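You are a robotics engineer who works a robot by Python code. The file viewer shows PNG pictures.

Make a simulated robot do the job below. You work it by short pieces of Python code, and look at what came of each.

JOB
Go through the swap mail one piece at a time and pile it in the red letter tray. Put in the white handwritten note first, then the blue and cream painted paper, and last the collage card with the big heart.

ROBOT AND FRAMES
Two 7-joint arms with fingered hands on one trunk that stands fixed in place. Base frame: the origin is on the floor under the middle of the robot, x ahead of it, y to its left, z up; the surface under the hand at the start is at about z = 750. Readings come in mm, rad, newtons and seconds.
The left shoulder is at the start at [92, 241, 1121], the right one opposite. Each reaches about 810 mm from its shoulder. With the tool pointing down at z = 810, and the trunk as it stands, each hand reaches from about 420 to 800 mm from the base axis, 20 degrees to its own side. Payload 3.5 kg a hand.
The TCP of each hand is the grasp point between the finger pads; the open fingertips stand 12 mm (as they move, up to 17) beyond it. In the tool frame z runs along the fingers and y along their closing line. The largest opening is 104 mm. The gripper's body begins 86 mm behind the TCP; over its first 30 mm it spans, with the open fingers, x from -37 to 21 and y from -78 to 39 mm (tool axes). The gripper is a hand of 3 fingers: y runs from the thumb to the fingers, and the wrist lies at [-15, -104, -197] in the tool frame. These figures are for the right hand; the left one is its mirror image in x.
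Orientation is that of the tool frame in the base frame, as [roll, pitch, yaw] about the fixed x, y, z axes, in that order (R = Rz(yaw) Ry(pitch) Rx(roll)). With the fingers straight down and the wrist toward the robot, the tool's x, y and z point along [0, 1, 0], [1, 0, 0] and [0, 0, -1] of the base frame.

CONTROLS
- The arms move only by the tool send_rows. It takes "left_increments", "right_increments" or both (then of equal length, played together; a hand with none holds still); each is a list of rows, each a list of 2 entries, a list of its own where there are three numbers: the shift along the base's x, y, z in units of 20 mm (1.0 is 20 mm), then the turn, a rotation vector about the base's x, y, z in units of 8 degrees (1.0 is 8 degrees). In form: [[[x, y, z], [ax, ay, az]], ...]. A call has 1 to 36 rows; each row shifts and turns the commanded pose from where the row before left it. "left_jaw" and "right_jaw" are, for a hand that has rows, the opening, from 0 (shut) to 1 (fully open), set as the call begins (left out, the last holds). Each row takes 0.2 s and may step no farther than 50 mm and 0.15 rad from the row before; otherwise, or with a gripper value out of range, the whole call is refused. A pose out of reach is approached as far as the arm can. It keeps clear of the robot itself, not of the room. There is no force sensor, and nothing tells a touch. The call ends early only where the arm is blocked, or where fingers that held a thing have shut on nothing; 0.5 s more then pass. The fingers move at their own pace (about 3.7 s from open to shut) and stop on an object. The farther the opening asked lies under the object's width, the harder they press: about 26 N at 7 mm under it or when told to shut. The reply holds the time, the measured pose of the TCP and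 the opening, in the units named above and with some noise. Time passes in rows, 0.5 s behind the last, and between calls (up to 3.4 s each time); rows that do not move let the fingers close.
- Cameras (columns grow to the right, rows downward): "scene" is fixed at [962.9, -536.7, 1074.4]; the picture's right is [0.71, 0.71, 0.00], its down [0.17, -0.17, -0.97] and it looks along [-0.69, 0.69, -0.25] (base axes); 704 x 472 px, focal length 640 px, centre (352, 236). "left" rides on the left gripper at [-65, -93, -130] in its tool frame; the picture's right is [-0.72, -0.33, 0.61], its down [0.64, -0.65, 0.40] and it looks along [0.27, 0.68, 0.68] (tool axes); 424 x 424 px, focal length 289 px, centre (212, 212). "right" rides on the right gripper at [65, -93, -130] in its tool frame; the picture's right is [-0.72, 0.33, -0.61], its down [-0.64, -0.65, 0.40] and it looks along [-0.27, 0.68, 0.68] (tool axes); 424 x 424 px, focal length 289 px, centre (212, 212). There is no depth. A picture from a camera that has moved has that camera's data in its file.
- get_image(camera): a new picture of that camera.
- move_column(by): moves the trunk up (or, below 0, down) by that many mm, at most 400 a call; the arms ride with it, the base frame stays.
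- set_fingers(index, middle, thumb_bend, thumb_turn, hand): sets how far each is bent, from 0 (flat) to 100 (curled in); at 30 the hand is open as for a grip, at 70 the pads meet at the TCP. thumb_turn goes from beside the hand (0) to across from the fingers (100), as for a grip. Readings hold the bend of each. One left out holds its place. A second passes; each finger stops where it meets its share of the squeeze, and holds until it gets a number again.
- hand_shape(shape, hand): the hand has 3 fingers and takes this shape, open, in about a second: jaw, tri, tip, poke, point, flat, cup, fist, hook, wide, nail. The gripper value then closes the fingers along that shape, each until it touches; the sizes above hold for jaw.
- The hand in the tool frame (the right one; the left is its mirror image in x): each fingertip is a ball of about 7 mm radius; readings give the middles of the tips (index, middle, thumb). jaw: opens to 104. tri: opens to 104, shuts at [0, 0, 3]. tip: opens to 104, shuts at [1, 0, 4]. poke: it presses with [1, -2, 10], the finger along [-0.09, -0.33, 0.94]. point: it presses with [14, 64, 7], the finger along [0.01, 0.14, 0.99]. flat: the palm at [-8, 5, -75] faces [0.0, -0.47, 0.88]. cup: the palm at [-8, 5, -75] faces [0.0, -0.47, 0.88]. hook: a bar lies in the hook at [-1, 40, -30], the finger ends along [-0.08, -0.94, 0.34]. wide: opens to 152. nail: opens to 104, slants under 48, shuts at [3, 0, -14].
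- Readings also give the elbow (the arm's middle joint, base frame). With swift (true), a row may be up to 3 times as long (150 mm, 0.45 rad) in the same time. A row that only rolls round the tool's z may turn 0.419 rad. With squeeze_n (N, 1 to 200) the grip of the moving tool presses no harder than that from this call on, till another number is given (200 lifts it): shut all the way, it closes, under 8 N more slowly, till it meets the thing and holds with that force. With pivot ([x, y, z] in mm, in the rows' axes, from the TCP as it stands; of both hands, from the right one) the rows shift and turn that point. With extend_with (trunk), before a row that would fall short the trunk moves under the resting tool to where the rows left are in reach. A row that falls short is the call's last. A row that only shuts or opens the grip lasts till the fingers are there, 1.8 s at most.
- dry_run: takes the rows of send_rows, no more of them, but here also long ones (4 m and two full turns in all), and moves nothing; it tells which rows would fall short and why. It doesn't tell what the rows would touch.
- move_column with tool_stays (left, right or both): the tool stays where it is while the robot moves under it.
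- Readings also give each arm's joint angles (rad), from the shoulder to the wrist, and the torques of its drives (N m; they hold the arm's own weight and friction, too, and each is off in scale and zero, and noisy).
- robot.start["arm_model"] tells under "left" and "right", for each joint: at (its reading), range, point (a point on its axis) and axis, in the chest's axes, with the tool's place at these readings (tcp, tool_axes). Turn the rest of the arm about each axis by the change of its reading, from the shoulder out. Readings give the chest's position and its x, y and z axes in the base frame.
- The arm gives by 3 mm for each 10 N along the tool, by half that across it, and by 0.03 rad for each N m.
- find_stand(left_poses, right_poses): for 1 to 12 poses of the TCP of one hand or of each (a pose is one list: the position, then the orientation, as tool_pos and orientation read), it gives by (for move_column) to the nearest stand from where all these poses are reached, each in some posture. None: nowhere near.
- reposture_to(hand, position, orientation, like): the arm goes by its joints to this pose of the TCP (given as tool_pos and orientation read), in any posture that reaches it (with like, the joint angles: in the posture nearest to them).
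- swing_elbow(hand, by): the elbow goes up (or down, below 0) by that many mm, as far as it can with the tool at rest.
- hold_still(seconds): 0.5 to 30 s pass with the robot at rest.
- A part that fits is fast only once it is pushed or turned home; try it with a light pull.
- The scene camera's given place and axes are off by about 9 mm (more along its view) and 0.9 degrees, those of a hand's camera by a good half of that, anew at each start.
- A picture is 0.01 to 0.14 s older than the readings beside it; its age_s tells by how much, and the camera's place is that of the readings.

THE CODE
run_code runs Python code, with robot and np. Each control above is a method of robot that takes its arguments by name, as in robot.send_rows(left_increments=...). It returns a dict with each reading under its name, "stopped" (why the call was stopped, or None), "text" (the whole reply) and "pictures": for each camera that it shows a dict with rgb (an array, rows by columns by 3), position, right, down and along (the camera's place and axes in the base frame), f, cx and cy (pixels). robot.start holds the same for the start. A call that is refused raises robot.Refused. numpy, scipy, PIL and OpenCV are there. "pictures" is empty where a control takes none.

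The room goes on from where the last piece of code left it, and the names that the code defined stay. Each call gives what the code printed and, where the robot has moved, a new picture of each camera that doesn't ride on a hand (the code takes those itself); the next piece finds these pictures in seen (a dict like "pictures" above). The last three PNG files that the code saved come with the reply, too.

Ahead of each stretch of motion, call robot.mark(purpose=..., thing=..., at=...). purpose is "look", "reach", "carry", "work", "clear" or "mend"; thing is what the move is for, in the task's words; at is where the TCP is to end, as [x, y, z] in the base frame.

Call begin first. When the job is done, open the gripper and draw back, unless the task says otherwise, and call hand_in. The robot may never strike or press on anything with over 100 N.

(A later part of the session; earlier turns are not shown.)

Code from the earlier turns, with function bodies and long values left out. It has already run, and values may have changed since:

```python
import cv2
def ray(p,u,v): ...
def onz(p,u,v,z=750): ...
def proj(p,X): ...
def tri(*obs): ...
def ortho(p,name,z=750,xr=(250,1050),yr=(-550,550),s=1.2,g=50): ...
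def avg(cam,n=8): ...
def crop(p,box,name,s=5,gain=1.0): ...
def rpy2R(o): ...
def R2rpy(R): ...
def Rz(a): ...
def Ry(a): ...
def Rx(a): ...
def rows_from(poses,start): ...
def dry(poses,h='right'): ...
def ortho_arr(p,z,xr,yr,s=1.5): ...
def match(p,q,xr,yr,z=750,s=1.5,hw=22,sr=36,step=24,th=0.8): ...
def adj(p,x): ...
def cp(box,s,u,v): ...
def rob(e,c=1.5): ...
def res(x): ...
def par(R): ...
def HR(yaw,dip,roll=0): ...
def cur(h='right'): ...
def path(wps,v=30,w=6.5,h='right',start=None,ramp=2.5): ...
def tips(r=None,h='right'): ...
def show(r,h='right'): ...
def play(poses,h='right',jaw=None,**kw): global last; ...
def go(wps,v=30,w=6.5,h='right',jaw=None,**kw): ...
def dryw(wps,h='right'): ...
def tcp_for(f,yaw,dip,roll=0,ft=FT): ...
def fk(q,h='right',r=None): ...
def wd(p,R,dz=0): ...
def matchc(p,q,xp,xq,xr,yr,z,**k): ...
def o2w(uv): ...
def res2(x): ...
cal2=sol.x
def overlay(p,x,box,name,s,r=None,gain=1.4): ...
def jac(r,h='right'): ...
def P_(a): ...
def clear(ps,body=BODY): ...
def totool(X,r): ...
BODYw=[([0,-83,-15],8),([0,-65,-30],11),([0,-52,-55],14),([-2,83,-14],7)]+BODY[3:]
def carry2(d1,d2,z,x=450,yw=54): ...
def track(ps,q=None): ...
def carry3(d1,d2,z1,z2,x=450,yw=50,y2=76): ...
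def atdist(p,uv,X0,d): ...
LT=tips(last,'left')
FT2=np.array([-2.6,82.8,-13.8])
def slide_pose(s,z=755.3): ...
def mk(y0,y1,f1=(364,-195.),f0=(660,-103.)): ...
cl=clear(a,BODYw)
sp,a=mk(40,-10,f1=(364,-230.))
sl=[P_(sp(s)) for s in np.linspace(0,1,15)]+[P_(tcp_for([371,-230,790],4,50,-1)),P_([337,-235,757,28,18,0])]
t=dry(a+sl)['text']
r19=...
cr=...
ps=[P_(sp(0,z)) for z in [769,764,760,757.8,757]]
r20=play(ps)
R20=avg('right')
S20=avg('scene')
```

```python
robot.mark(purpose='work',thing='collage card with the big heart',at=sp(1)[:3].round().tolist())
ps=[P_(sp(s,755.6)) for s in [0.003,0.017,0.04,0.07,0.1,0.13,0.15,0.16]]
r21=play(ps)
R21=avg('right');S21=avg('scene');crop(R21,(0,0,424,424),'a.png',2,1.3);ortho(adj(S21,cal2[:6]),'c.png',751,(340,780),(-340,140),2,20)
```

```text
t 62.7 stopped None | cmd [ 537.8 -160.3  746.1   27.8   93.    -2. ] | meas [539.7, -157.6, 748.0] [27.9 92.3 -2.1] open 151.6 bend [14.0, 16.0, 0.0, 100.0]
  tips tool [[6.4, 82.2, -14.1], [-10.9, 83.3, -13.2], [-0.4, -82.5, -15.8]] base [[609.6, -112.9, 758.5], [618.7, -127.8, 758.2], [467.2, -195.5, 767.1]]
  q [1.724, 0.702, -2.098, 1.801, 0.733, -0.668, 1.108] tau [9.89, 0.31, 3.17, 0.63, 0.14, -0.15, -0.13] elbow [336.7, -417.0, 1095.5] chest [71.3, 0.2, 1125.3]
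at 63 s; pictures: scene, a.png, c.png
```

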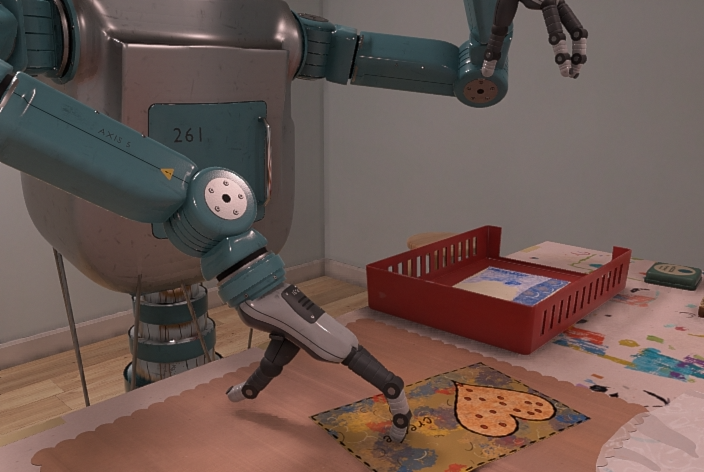

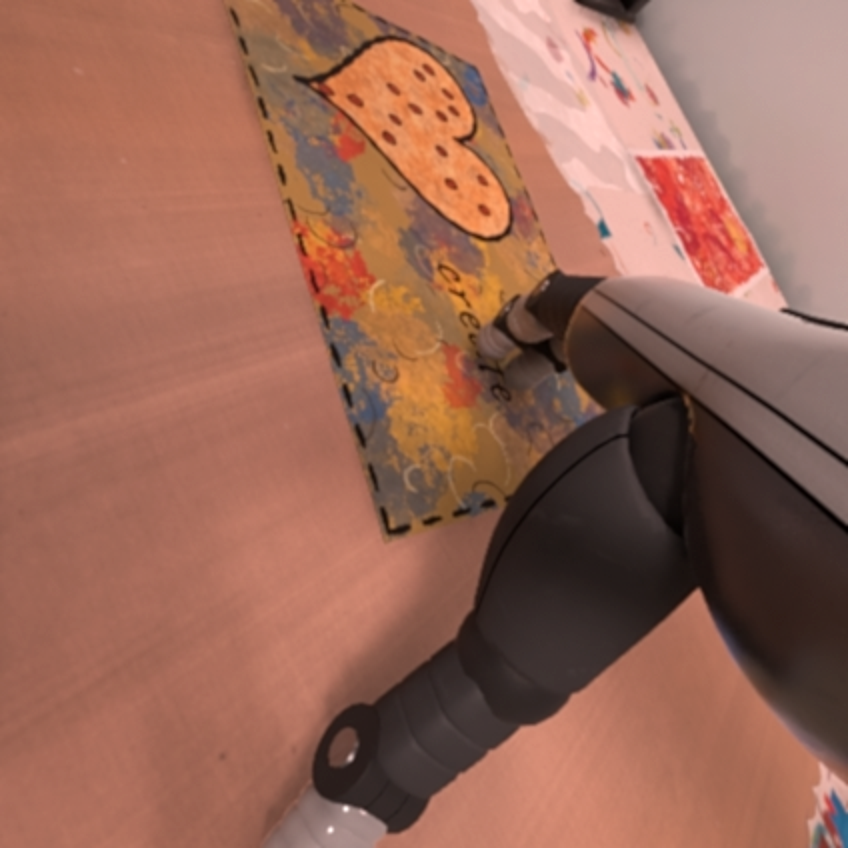

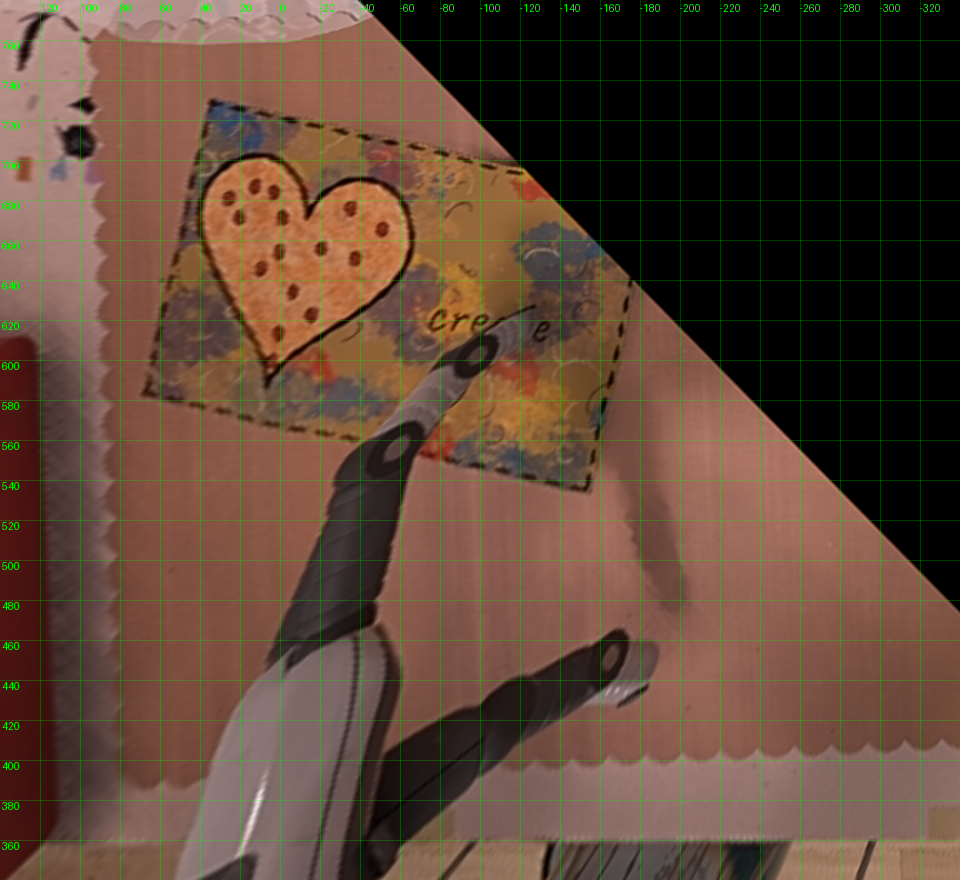

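```python
fa=np.array([660,-103.])+(np.array([364,-230.])-[660,-103.])*.16
def sp2(u,y1=-18,f1=(365,-250.)):
    f=fa+(np.array(f1)-fa)*u;s=.16+.84*u
    yaw=27.8+(y1-27.8)*(1-(1-u)**1.4)
    dip=np.interp(s,[0,.56,.62,.86,.94,1],[93,93,89,71,68,68])
    return tcp_for([*f,np.interp(u,[0,.8,1],[755.6,755.6,755.2])],yaw,dip,-2,FT2)
n=21;k=np.arange(n)+.5;vel=np.minimum(1,np.minimum(k+.3,n-k+.3)/2.5);us=np.cumsum(vel)/vel.sum()
ps=[P_(sp2(u)) for u in us]
cl=clear(ps,BODYw[:3]+BODYw[4:]);print(cl,min(round(wd(*k)) for k in ps))
t=dry(ps+[P_(tcp_for([371,-250,790],4,50,-1)),P_([337,-255,757,30,16,0])]+cr)['text'];print(t)
if 'every row' in t and min(cl)[0]>=5:
    robot.mark(purpose='work',thing='collage card with the big heart',at=sp2(1)[:3].round().tolist())
    r22=play(ps)
    R22=avg('right');S22=avg('scene');crop(R22,(0,0,424,424),'a.png',2,1.5);crop(S22,(0,290,340,472),'b.png',4,1.3);ortho(adj(S22,cal2[:6]),'c.png',751,(260,600),(-380,-40),2.6,20)
```

```text
[(6, 0, 'T'), (6, 0, 'T'), (6, 0, 'T'), (6, 0, 'T'), (6, 0, 'T'), (6, 0, 'T'), (6, 0, 'T'), (6, 0, 'T'), (11, 0, 'T'), (18, 1, 'T'), (19, 1, 'T'), (26, 1, 'T'), (34, 2, 'T'), (41, 2, 'T'), (51, 2, 'T'), (62, 2, 'T'), (73, 2, 'T'), (84, 3, 'T'), (95, 3, 'T'), (104, 3, 'T'), (108, 3, 'T')] 262
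every row is in reach
right fingertips at the last pose, as now bent (base frame): [[472.0, 287.0, 861.0], [489.0, 288.0, 860.0], [473.0, 149.0, 771.0]]
t 67.4 stopped None | cmd [ 297.2 -226.9  711.3  -18.    68.    -2. ] | meas [298.7, -225.6, 710.7] [-17.9  67.3  -2.2] open 151.7 bend [14.0, 16.0, 0.0, 100.0]
  tips tool [[5.4, 83.1, -15.2], [-9.9, 84.2, -13.2], [-0.4, -82.5, -15.8]] base [[368.3, -240.6, 756.5], [365.3, -255.7, 755.7], [220.1, -201.3, 693.5]]
  q [0.787, 0.812, -2.051, 2.354, -0.663, -2.011, 2.021] tau [2.82, 3.37, -0.19, 3.3, 0.15, 0.0, -0.05] elbow [209.5, -445.7, 923.7] chest [73.2, 0.4, 1124.6]
at 68 s; pictures: scene, a.png, b.png, c.png
```

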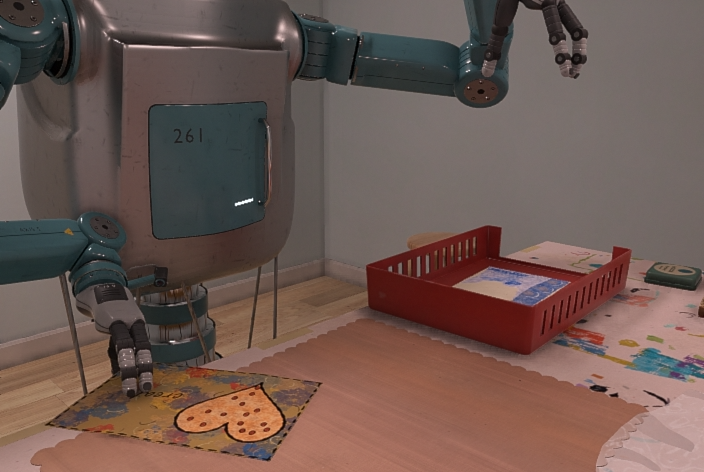

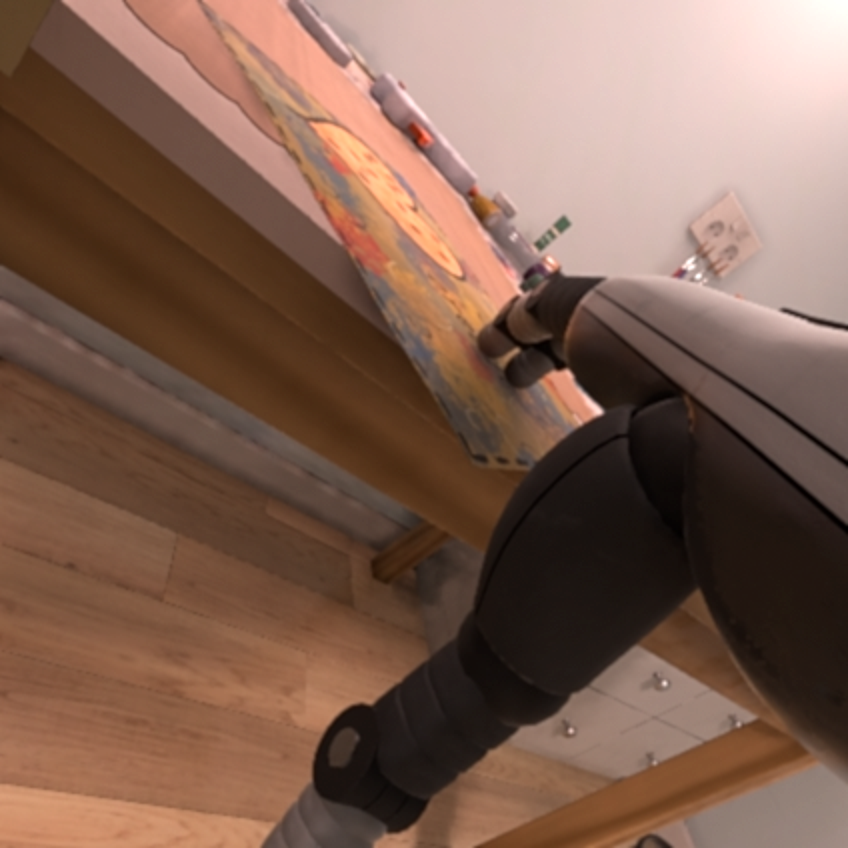

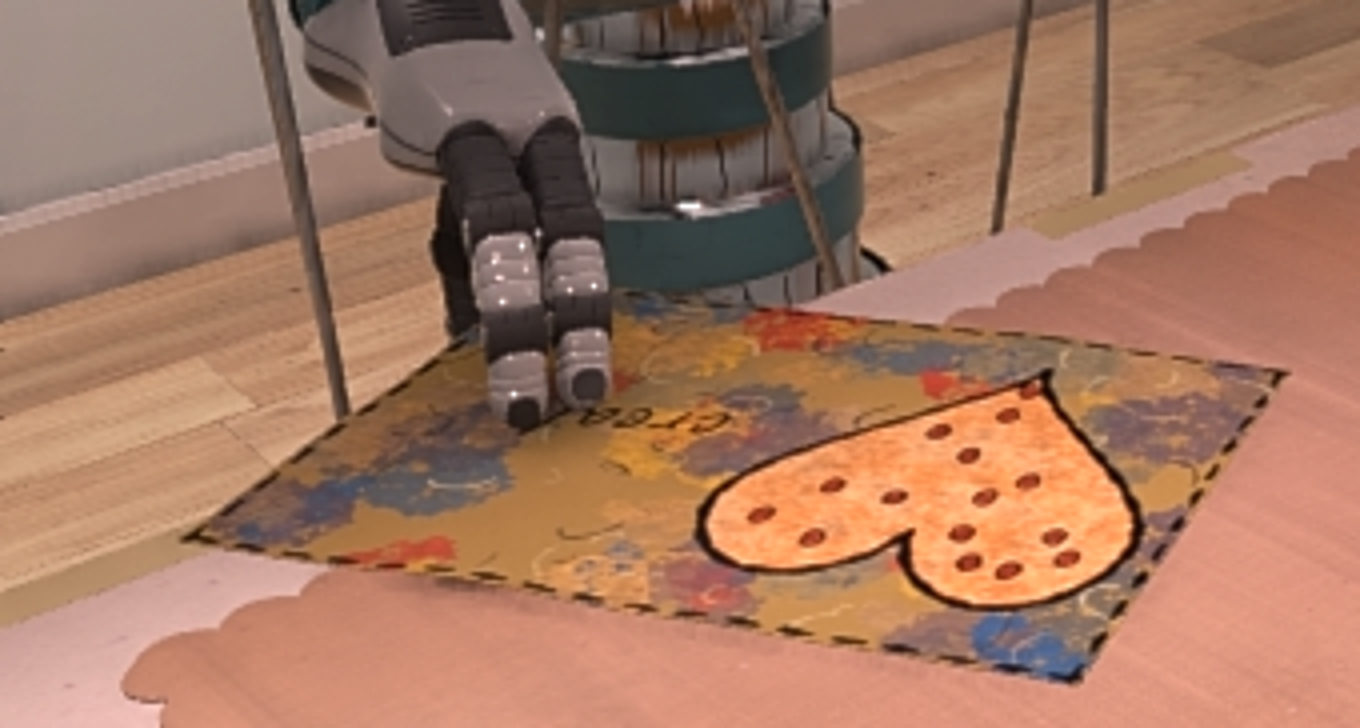

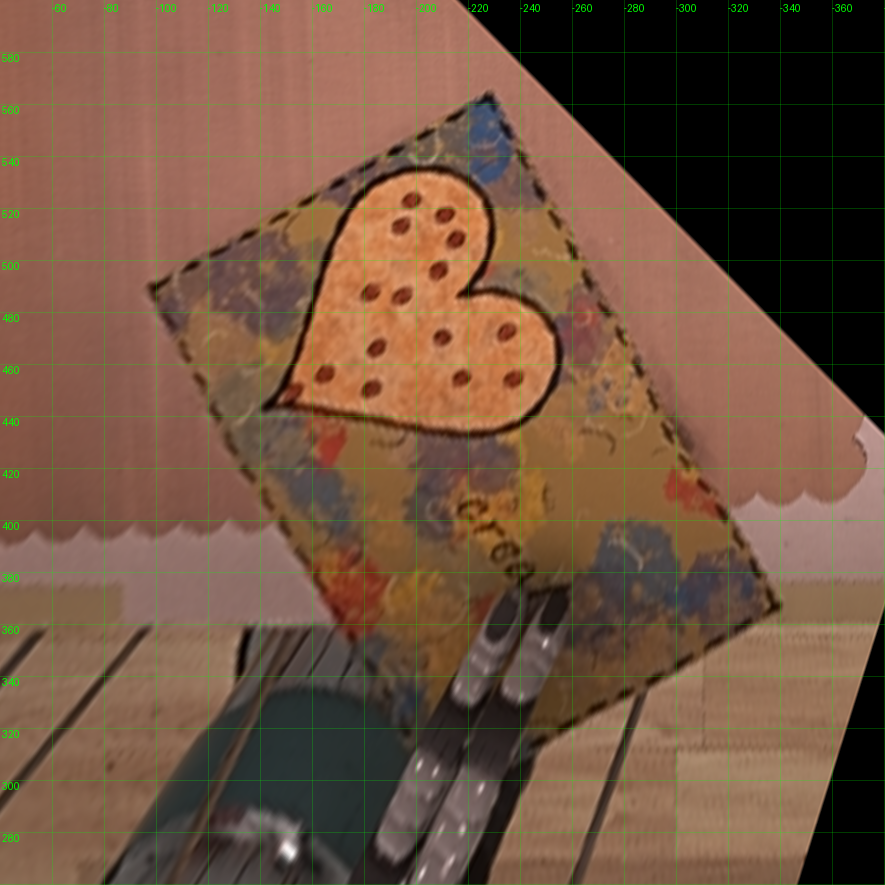

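```python
G3=[338,-249,755,28,16,0]
ps=[P_(tcp_for(f,y,d,ro,FT2)) for f,y,d,ro in [([365,-250,760],-18,68,-2),([365,-250,767],-15,67,-2),([366,-250,774],-10,65,-2),([366,-250,781],-4,62,-2),([367,-249,787],2,58,-1.5),([368,-248,791],7,55,-1.2),([368,-247,793],10,53,-1)]]
ps2=path([G3],v=12,w=5,start=np.r_[ps[-1][0],10,53,-1])
card=np.array([[367,-341],[564,-229],[490,-97],[292,-209]],np.float32)
TH=[([0,-83,-15],9),([0,-65,-30],11),([0,-50,-55],14),([0,-35,-70],18),([0,-25,-85],20),([65,-93,-130],22)]
print([min(round(np.hypot(max(0,-cv2.pointPolygonTest(card,tuple((p+R@np.array(b))[:2]),True)),(p+R@np.array(b))[2]-749)-rad) for b,rad in TH) for p,R in ps+ps2],min(round(wd(*k)) for k in ps+ps2))
t=dry(ps+ps2+cr)['text'];print(t)
if 'every row' in t:
    robot.mark(purpose='reach',thing='collage card with the big heart',at=G3[:3])
    r23=play(ps)
    R23=avg('right');S23=avg('scene');crop(R23,(0,0,424,424),'a.png',2,1.8);ortho(adj(S23,cal2[:6]),'c.png',751,(260,600),(-380,-40),2.6,20)
```

```text
[35, 39, 44, 50, 54, 56, 57, 57, 56, 55, 54, 53, 51, 48, 46, 43, 40, 39] 262
every row is in reach
right fingertips at the last pose, as now bent (base frame): [[472.0, 288.0, 862.0], [489.0, 288.0, 860.0], [473.0, 148.0, 771.0]]
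t 69.4 stopped None | cmd [ 310.8 -255.5  732.1   10.    53.    -1. ] | meas [312.1, -254.6, 731.4] [10.2 53.2 -1.1] open 151.9 bend [14.0, 16.0, 0.0, 100.0]
  tips tool [[5.4, 83.1, -15.2], [-11.7, 83.4, -13.0], [-0.4, -82.5, -15.8]] base [[367.4, -238.0, 793.3], [372.0, -254.5, 792.0], [238.0, -269.1, 694.6]]
  q [0.754, 1.223, -2.107, 2.253, -1.299, -1.395, 2.122] tau [3.47, 5.83, 0.79, 3.44, -0.96, -0.33, -0.01] elbow [147.2, -513.1, 1006.6] chest [73.3, -0.0, 1124.7]
at 69 s; pictures: scene, a.png, c.png
```

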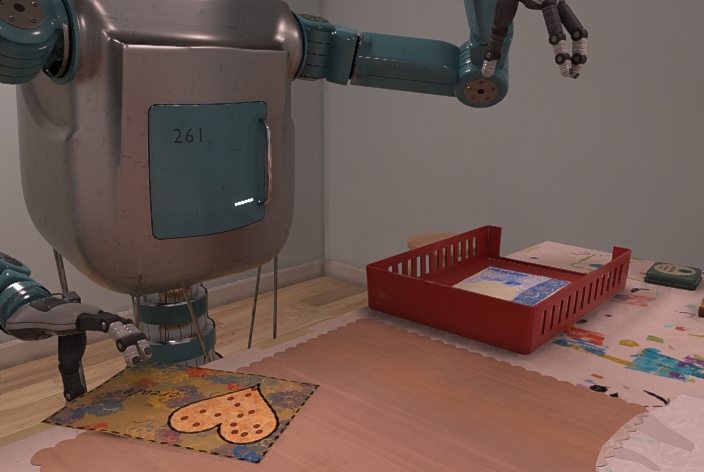

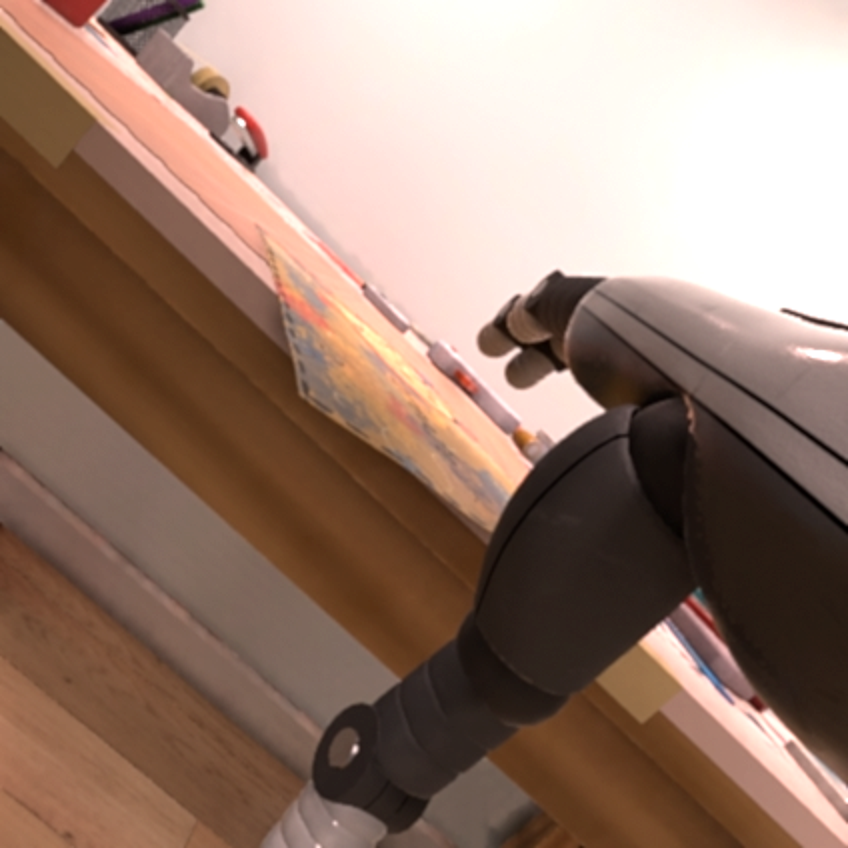

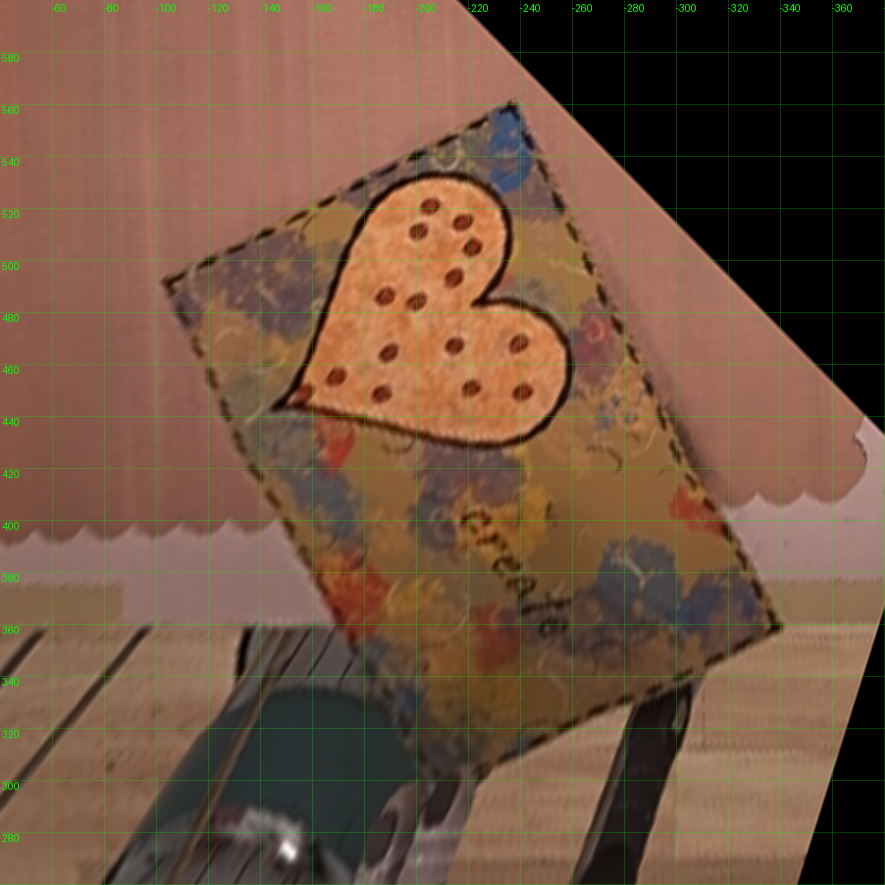

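```python
G3=[339,-253,754,26,16,0]
robot.mark(purpose='reach',thing='collage card with the big heart',at=G3[:3])
r24=go([G3],v=12,w=5,jaw=0.2)
R24=avg('right');S24=avg('scene');crop(R24,(0,0,424,424),'a.png',2,1.8);crop(S24,(0,290,340,472),'b.png',4,1.3)
```

```text
11 rows
t 72.1 stopped None | cmd [ 339. -253.  754.   26.   16.    0.] | meas [339.4, -250.5, 752.0] [26.  15.9 -0.1] open 33.2 bend [60.0, 59.0, 56.0, 100.0]
  tips tool [[6.3, 20.4, 4.2], [-10.5, 21.2, 2.7], [0.4, -23.6, 2.6]] base [[345.3, -240.6, 770.5], [351.5, -256.2, 771.7], [335.7, -251.9, 728.6]]
  q [0.688, 1.025, -2.053, 1.649, -1.906, -1.723, 2.601] tau [3.52, 5.4, 0.97, 1.78, -0.47, -0.75, -0.08] elbow [163.7, -485.2, 959.9] chest [72.2, 0.7, 1126.1]
at 72 s; pictures: scene, a.png, b.png
```

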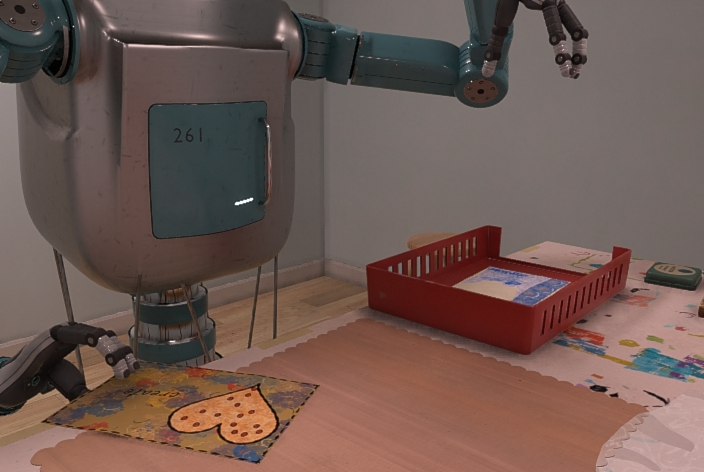

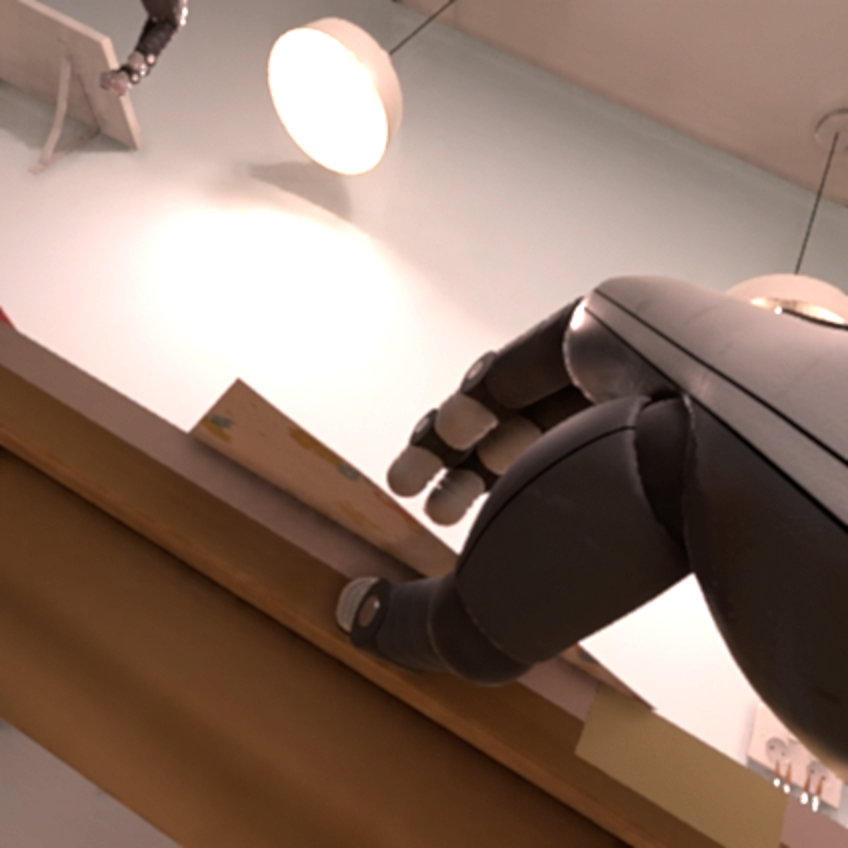

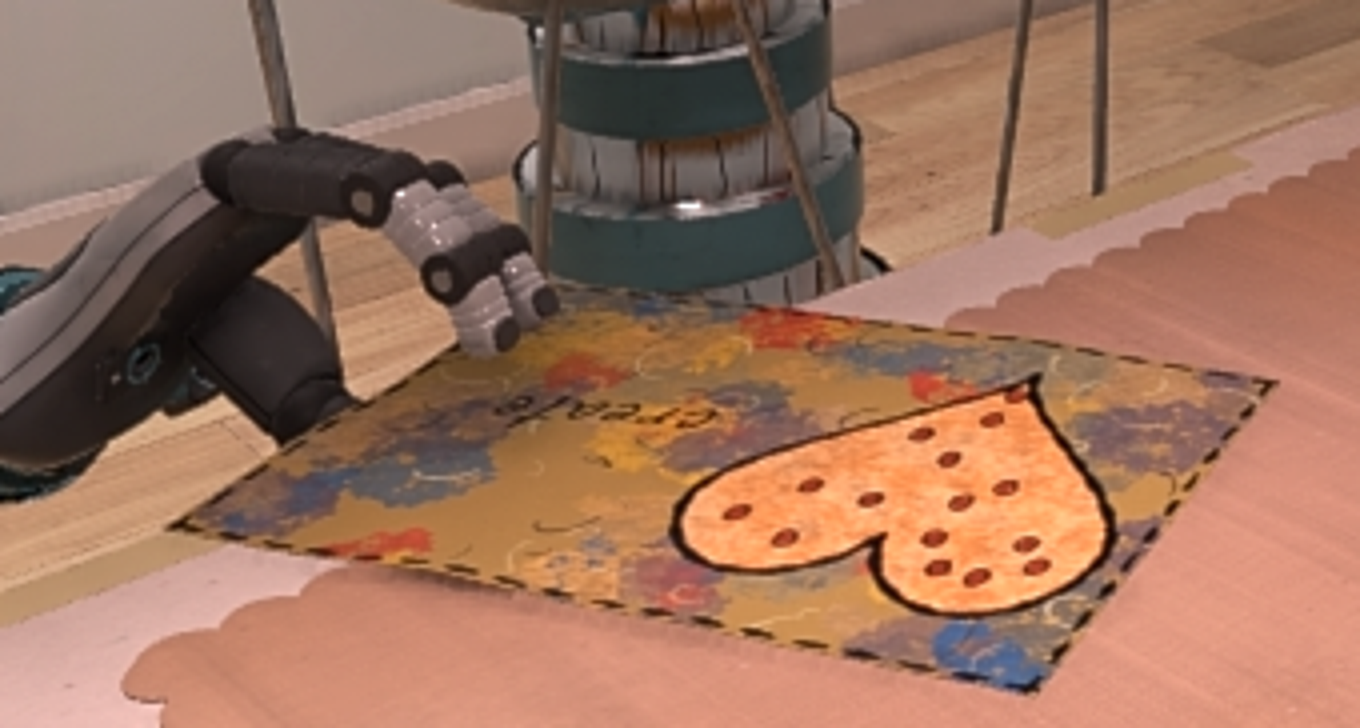

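```python
ps=[P_([339,-254,z,26,16,0]) for z in [755.5,757,758,758,758]]
r25=play(ps,jaw=0.0,squeeze_n=8)
R25=avg('right');S25=avg('scene');crop(R25,(0,0,424,424),'a.png',2,1.8);crop(S25,(0,290,340,472),'b.png',4,1.3)
def carry4(d1,d2,z1,z2,x=450,yw=50):
    a=path([[356,-246,825,28,21],[432,-182,900,37,(20+d1)/2],[x,-90,z1,yw,d1]],v=24,w=5)
    b=path([[453,-40,z2-10,59,(d1+d2)/2],[462,55,z2,75,d2],[470,190,955,88,38],[470,270,890,91,37],[470,220,805,91,55]],start=[x,-90,z1,yw,d1,0],v=32)
    return a,b
for args in [(36,41,955,995),(39,44,960,1000)]:
    a,b=carry4(*args);print(args,len(a+b),min(round(wd(*k)) for k in a+b),min(clear(a)),dry((a+b)[:36])['text'].split('\n')[0][:170]);T=track(a+b);print(T[:,6].round(1),T[:,5].round(1))
```

```text
t 73.7 stopped None | cmd [ 339. -254.  758.   26.   16.    0.] | meas [339.0, -252.8, 756.3] [26.1 15.9 -0.2] open 0.0 bend [69.0, 71.0, 69.0, 100.0]
  tips tool [[5.9, 4.0, 4.9], [-11.1, 2.6, 4.7], [-0.2, -11.2, 3.1]] base [[341.6, -244.9, 758.8], [348.6, -260.5, 757.5], [339.0, -253.0, 744.7]]
  q [0.693, 1.037, -2.053, 1.67, -1.909, -1.714, 2.595] tau [3.99, 5.47, 0.84, 1.86, -0.59, -0.69, -0.03] elbow [162.0, -488.6, 961.4] chest [72.2, 0.7, 1126.2]
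(36, 41, 955, 995) 33 266 (9, 0, 'T') every row is in reach
[2.6 2.6 2.6 2.6 2.6 2.6 2.6 2.6 2.6 2.5 2.5 2.4 2.3 2.3 2.2 2.2 2.1 2.1 2.2 2.2 2.2 2.2 2.1 2.1 2.  1.9 1.8 1.7 1.6 1.6 1.7 1.8 1.9] [-1.7 -1.6 -1.5 -1.4 -1.3 -1.2 -1.1 -1.  -0.9 -0.8 -0.7 -0.6 -0.5 -0.5 -0.5 -0.4 -0.4 -0.3 -0.2 -0.1 -0.   0.1  0.2  0.3  0.3  0.4  0.4  0.5  0.6  0.6  0.5
  0.5  0.5]
(39, 44, 960, 1000) 33 259 (9, 0, 'T') every row is in reach
[2.6 2.6 2.6 2.6 2.6 2.6 2.6 2.6 2.5 2.5 2.4 2.3 2.2 2.1 2.1 2.1 2.  2.  2.  2.  2.  2.  2.  1.9 1.8 1.8 1.7 1.6 1.5 1.5 1.6 1.7 1.8] [-1.7 -1.6 -1.5 -1.4 -1.3 -1.2 -1.1 -1.  -0.9 -0.8 -0.7 -0.6 -0.5 -0.4 -0.4 -0.4 -0.4 -0.3 -0.2 -0.1 -0.   0.   0.1  0.2  0.3  0.3  0.4  0.5  0.5  0.5  0.5
  0.4  0.4]
at 74 s; pictures: scene, a.png, b.png
```

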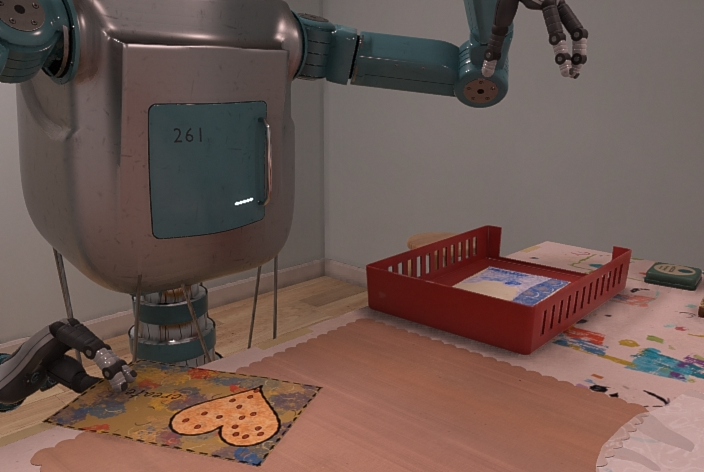

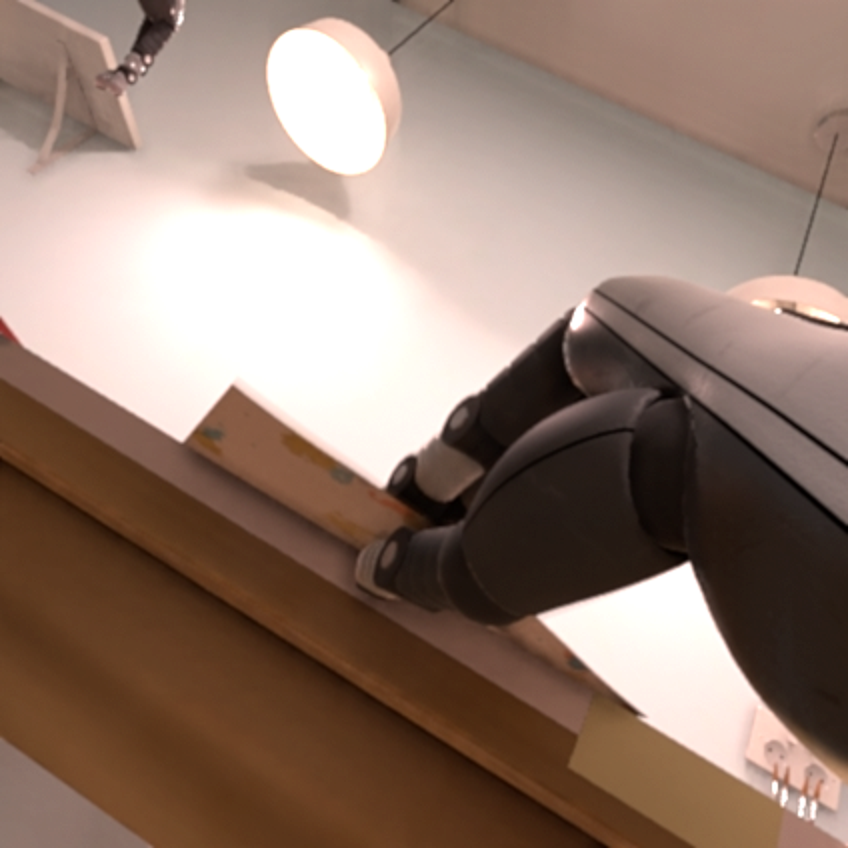

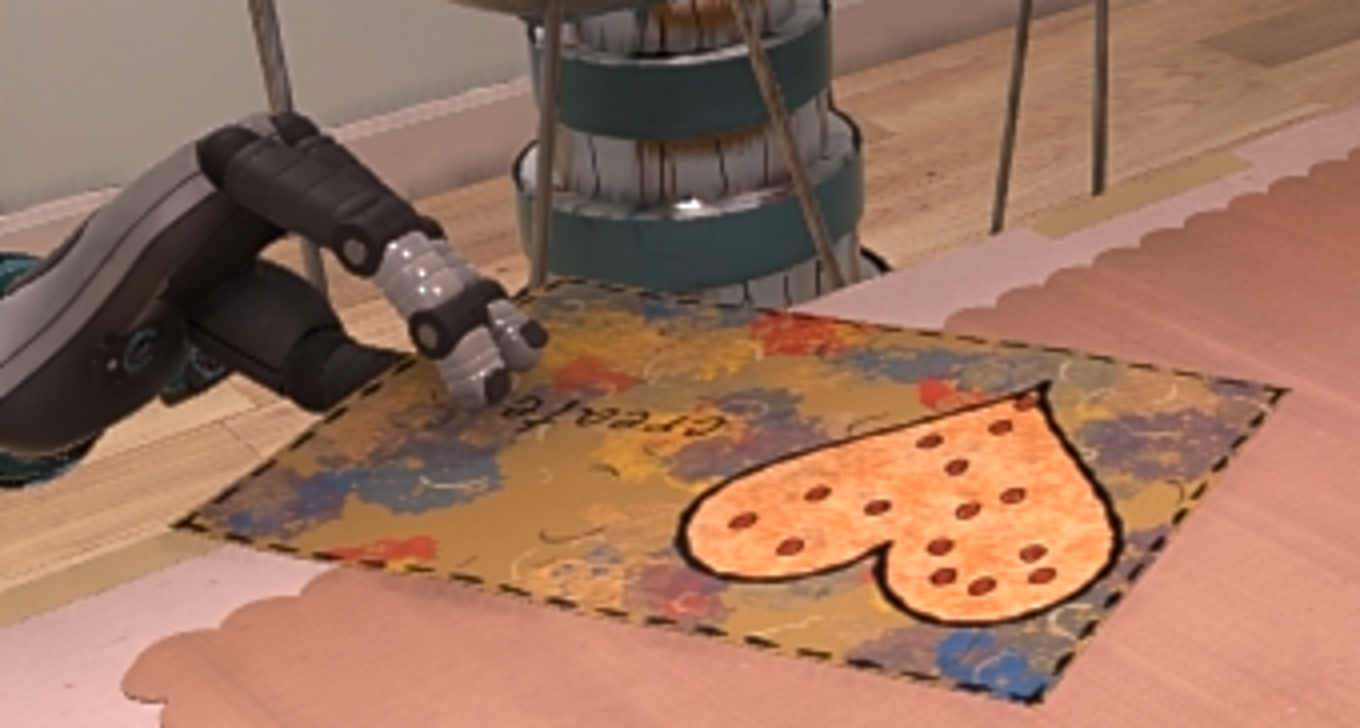

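```python
a,b=carry4(36,41,960,995)
robot.mark(purpose='carry',thing='collage card with the big heart',at=[465,218,805])
r26=play(a)
R26=avg('right');S26=avg('scene');crop(R26,(0,0,424,424),'a.png',2,1.5);crop(S26,(190,100,490,360),'b.png',4,1.3)
```

```text
t 77.5 stopped None | cmd [450. -90. 960.  50.  36.   0.] | meas [449.9, -88.0, 959.0] [49.8 36.1 -0.2] open 0.0 bend [70.0, 71.0, 70.0, 100.0]
  tips tool [[5.9, 3.4, 3.8], [-10.8, 1.0, 5.2], [-0.7, -10.3, 5.1]] base [[448.7, -80.3, 959.5], [461.2, -91.3, 956.8], [449.2, -90.0, 947.7]]
  q [1.422, 1.216, -1.754, 2.409, -1.025, -0.466, 2.162] tau [7.41, 2.0, 4.95, 2.27, -0.51, -0.39, -0.02] elbow [215.5, -513.5, 1070.6] chest [72.7, -0.4, 1124.3]
at 78 s; pictures: scene, a.png, b.png
```

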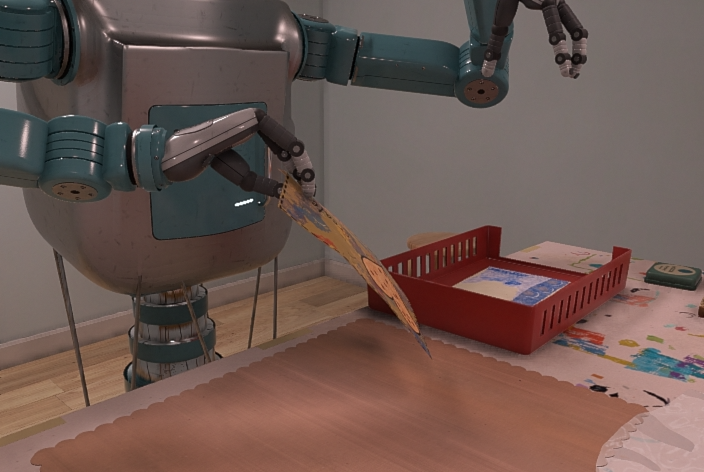

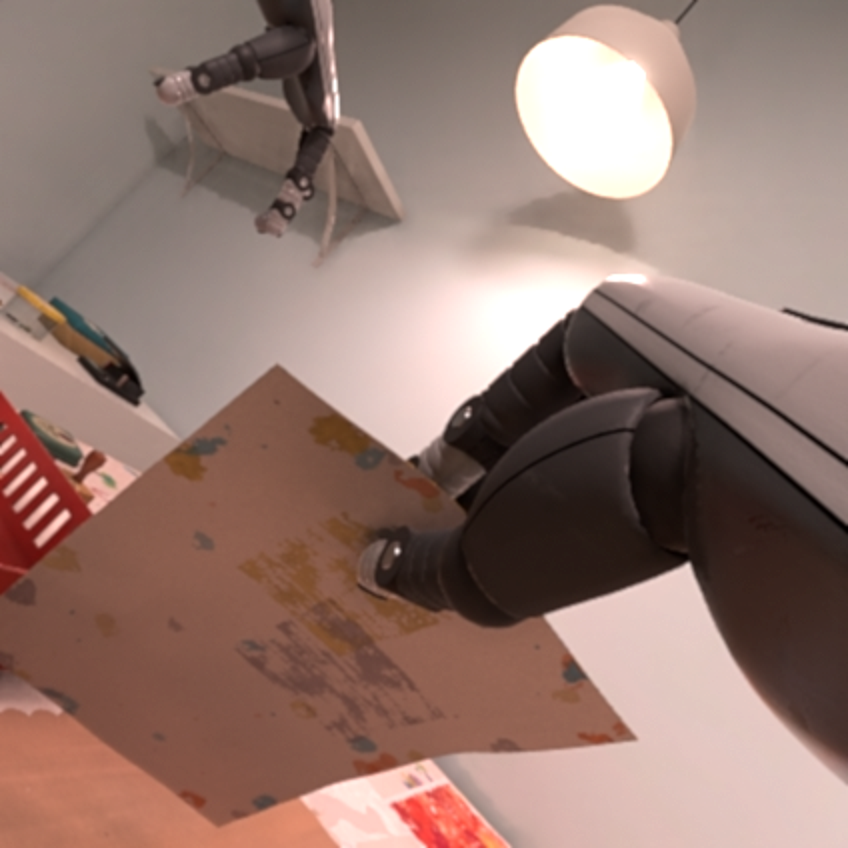

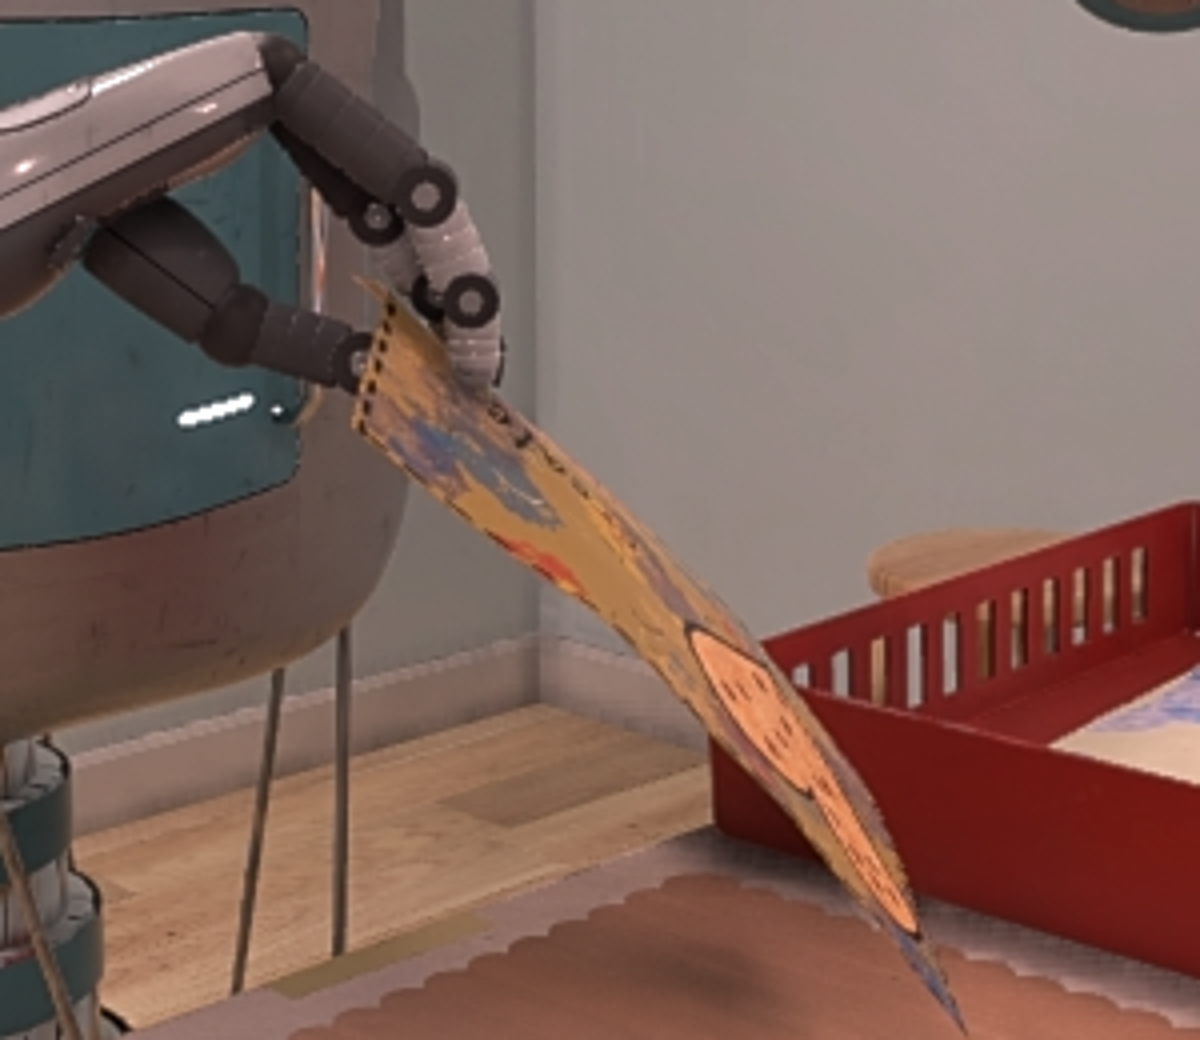

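```python
sA,rA=adj(S26,cal2[:6]),adj(R26,cal2[6:12]);CC=[]
for (a,b) in [((967,1036),(218,828)),((352,430),(638,739)),((352,277),(278,364))]:
    X,e=tri((sA,*cp((190,100),4,*a)),(rA,b[0]/2,b[1]/2));CC.append(totool(X,r26));print(X,e,CC[-1].round(1))
CT=np.array([CC[0],CC[0]+CC[2]-CC[1]]);print(CT.round())
END3=[458,218,803,93,55]
ps=path([[452,-55,1005,57,37],[456,40,1020,73,38],[458,170,975,88,33],[457,285,905,93,29]],v=26,w=5)
ps+=path([[458,248,852,93,40],END3],v=15,w=4.5,start=[457,285,905,93,29,0],ramp=1.5)
print(clear(ps)[-12:],max(round(wd(*a)) for a in ps))
for p,R in ps: print(p.round(),(p+CT@R.T).round().tolist(),round(min(np.linalg.norm(p+R@np.array(k)-l) for k in [[0,30,-95],[0,40,-40]] for l in LT)))
t=dry(ps)['text'];print(t,len(ps));print(track(ps)[:,6].round(1))
```

```text
[586.4 -31.2 787.8] [0.9, 0.9] [-67.1 -61.  207.2]
[ 502.8 -161.4  955.2] [0.1, 0.1] [-87.8 -16.2 -15.3]
[387.  -66.5 970.5] [0.1, 0.1] [ 61.9  -4.8 -26.4]
[[-67. -61. 207.]
 [ 83. -50. 196.]]
[(55, 6, 'W0'), (50, 6, 'W0'), (47, 6, 'W0'), (41, 6, 'W0'), (37, 6, 'W0'), (35, 6, 'W0'), (35, 6, 'W0'), (35, 6, 'W0'), (37, 6, 'W0'), (39, 6, 'W0'), (32, 2, 'W0'), (28, 2, 'W0')] 538
[450. -87. 967.] [[585.0, -27.0, 796.0], [468.0, 66.0, 812.0]] 351
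[451. -78. 983.] [[583.0, -15.0, 811.0], [463.0, 74.0, 827.0]] 340
[ 452.  -61. 1002.] [[580.0, 8.0, 829.0], [455.0, 90.0, 844.0]] 322
[ 453.  -38. 1010.] [[575.0, 40.0, 836.0], [444.0, 113.0, 852.0]] 298
[ 454.  -13. 1015.] [[569.0, 73.0, 841.0], [433.0, 135.0, 856.0]] 273
[ 455.   12. 1019.] [[563.0, 105.0, 843.0], [423.0, 157.0, 859.0]] 248
[ 456.   37. 1020.] [[558.0, 136.0, 844.0], [414.0, 180.0, 860.0]] 223
[ 456.   62. 1018.] [[552.0, 168.0, 843.0], [407.0, 203.0, 859.0]] 198
[ 457.   86. 1012.] [[547.0, 200.0, 839.0], [400.0, 226.0, 854.0]] 175
[ 457.  109. 1003.] [[542.0, 231.0, 832.0], [393.0, 249.0, 848.0]] 154
[458. 132. 993.] [[537.0, 261.0, 825.0], [388.0, 272.0, 840.0]] 135
[458. 155. 982.] [[532.0, 290.0, 816.0], [383.0, 295.0, 832.0]] 118
[458. 178. 971.] [[529.0, 317.0, 808.0], [379.0, 318.0, 824.0]] 103
[458. 200. 960.] [[525.0, 344.0, 799.0], [376.0, 341.0, 814.0]] 93
[458. 222. 948.] [[522.0, 369.0, 788.0], [373.0, 363.0, 804.0]] 91
[458. 243. 935.] [[519.0, 393.0, 777.0], [370.0, 384.0, 793.0]] 95
[457. 264. 920.] [[517.0, 417.0, 765.0], [368.0, 406.0, 780.0]] 105
[457. 279. 910.] [[516.0, 433.0, 755.0], [367.0, 421.0, 771.0]] 108
[457. 285. 905.] [[516.0, 440.0, 751.0], [367.0, 428.0, 767.0]] 111
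[457. 281. 899.] [[516.0, 433.0, 743.0], [367.0, 421.0, 758.0]] 116
[457. 273. 888.] [[517.0, 420.0, 727.0], [368.0, 409.0, 743.0]] 126
[458. 265. 877.] [[518.0, 406.0, 711.0], [368.0, 395.0, 726.0]] 136
[458. 257. 866.] [[518.0, 391.0, 694.0], [369.0, 381.0, 709.0]] 145
[458. 250. 855.] [[519.0, 375.0, 677.0], [369.0, 366.0, 692.0]] 154
[458. 243. 844.] [[519.0, 359.0, 659.0], [370.0, 350.0, 675.0]] 164
[458. 235. 832.] [[520.0, 341.0, 642.0], [370.0, 333.0, 658.0]] 172
[458. 228. 821.] [[520.0, 322.0, 624.0], [371.0, 315.0, 640.0]] 181
[458. 222. 809.] [[521.0, 302.0, 607.0], [371.0, 296.0, 623.0]] 190
[458. 218. 803.] [[521.0, 290.0, 598.0], [372.0, 285.0, 614.0]] 195
every row is in reach
right fingertips at the last pose, as now bent (base frame): [[452.0, 224.0, 801.0], [469.0, 224.0, 799.0], [459.0, 213.0, 793.0]] 29
[2.2 2.1 2.1 2.1 2.1 2.2 2.2 2.2 2.1 2.1 2.  1.9 1.9 1.8 1.7 1.6 1.5 1.5 1.4 1.4 1.5 1.5 1.5 1.6 1.6 1.7 1.7 1.8 1.9]
at 78 s; pictures: scene
```

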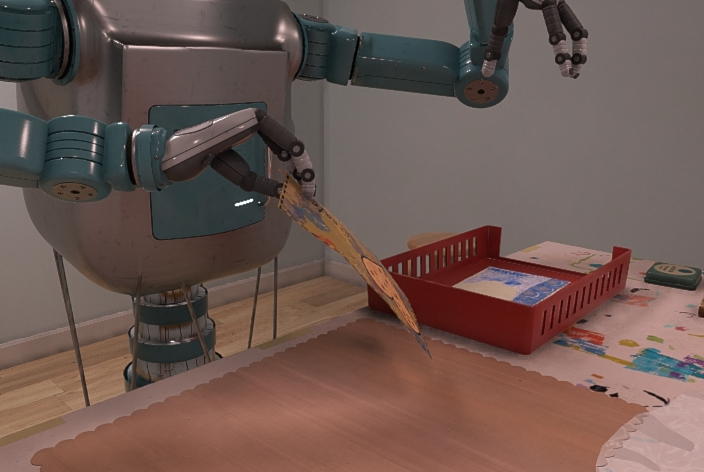

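```python
END3=[468,225,808,89,51]
ps=path([[452,-55,1005,56,37],[458,40,1020,71,38],[464,170,975,85,33,-2],[466,276,908,89,29,-3]],v=26,w=5)
ps+=path([[467,242,852,89,39,-1],END3],v=14,w=4.5,start=[466,276,908,89,29,-3],ramp=1.5)
print(min(clear(ps)),[(p+CT@R.T).round().tolist() for p,R in ps[15:20]])
t=dry(ps)['text'];print(t,len(ps))
if 'every row' in t:
    robot.mark(purpose='carry',thing='collage card with the big heart',at=END3[:3])
    r27=play(ps)
    R27=avg('right');S27=avg('scene');L27=avg('left');crop(R27,(0,0,424,424),'a.png',2,1.5);crop(S27,(340,170,640,370),'b.png',4,1.3);crop(L27,(0,0,424,424),'c.png',2,1.2)
```

```text
(30, 3, 'W0') [[[545.0, 381.0, 783.0], [394.0, 382.0, 792.0]], [[544.0, 404.0, 771.0], [394.0, 403.0, 779.0]], [[544.0, 420.0, 762.0], [393.0, 418.0, 770.0]], [[544.0, 426.0, 758.0], [393.0, 425.0, 765.0]], [[543.0, 420.0, 750.0], [393.0, 419.0, 758.0]]]
every row is in reach
right fingertips at the last pose, as now bent (base frame): [[463.0, 232.0, 806.0], [480.0, 231.0, 804.0], [468.0, 221.0, 797.0]] 28
t 83.8 stopped None | cmd [468. 225. 808.  89.  51.   0.] | meas [468.2, 227.6, 806.9] [89.1 50.9 -0.3] open 0.0 bend [70.0, 71.0, 70.0, 100.0]
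  tips tool [[5.9, 3.4, 3.8], [-10.8, 1.0, 5.2], [-0.7, -10.3, 5.1]] base [[462.4, 232.7, 806.1], [479.1, 231.5, 803.5], [468.9, 222.8, 796.5]]
  q [1.258, 0.014, -1.595, 1.134, -0.527, 0.361, 1.541] tau [12.27, -2.49, 4.74, 2.31, 0.22, -0.04, -0.04] elbow [355.2, -212.5, 972.1] chest [72.6, -0.3, 1125.4]
at 84 s; pictures: scene, a.png, b.png, c.png
```

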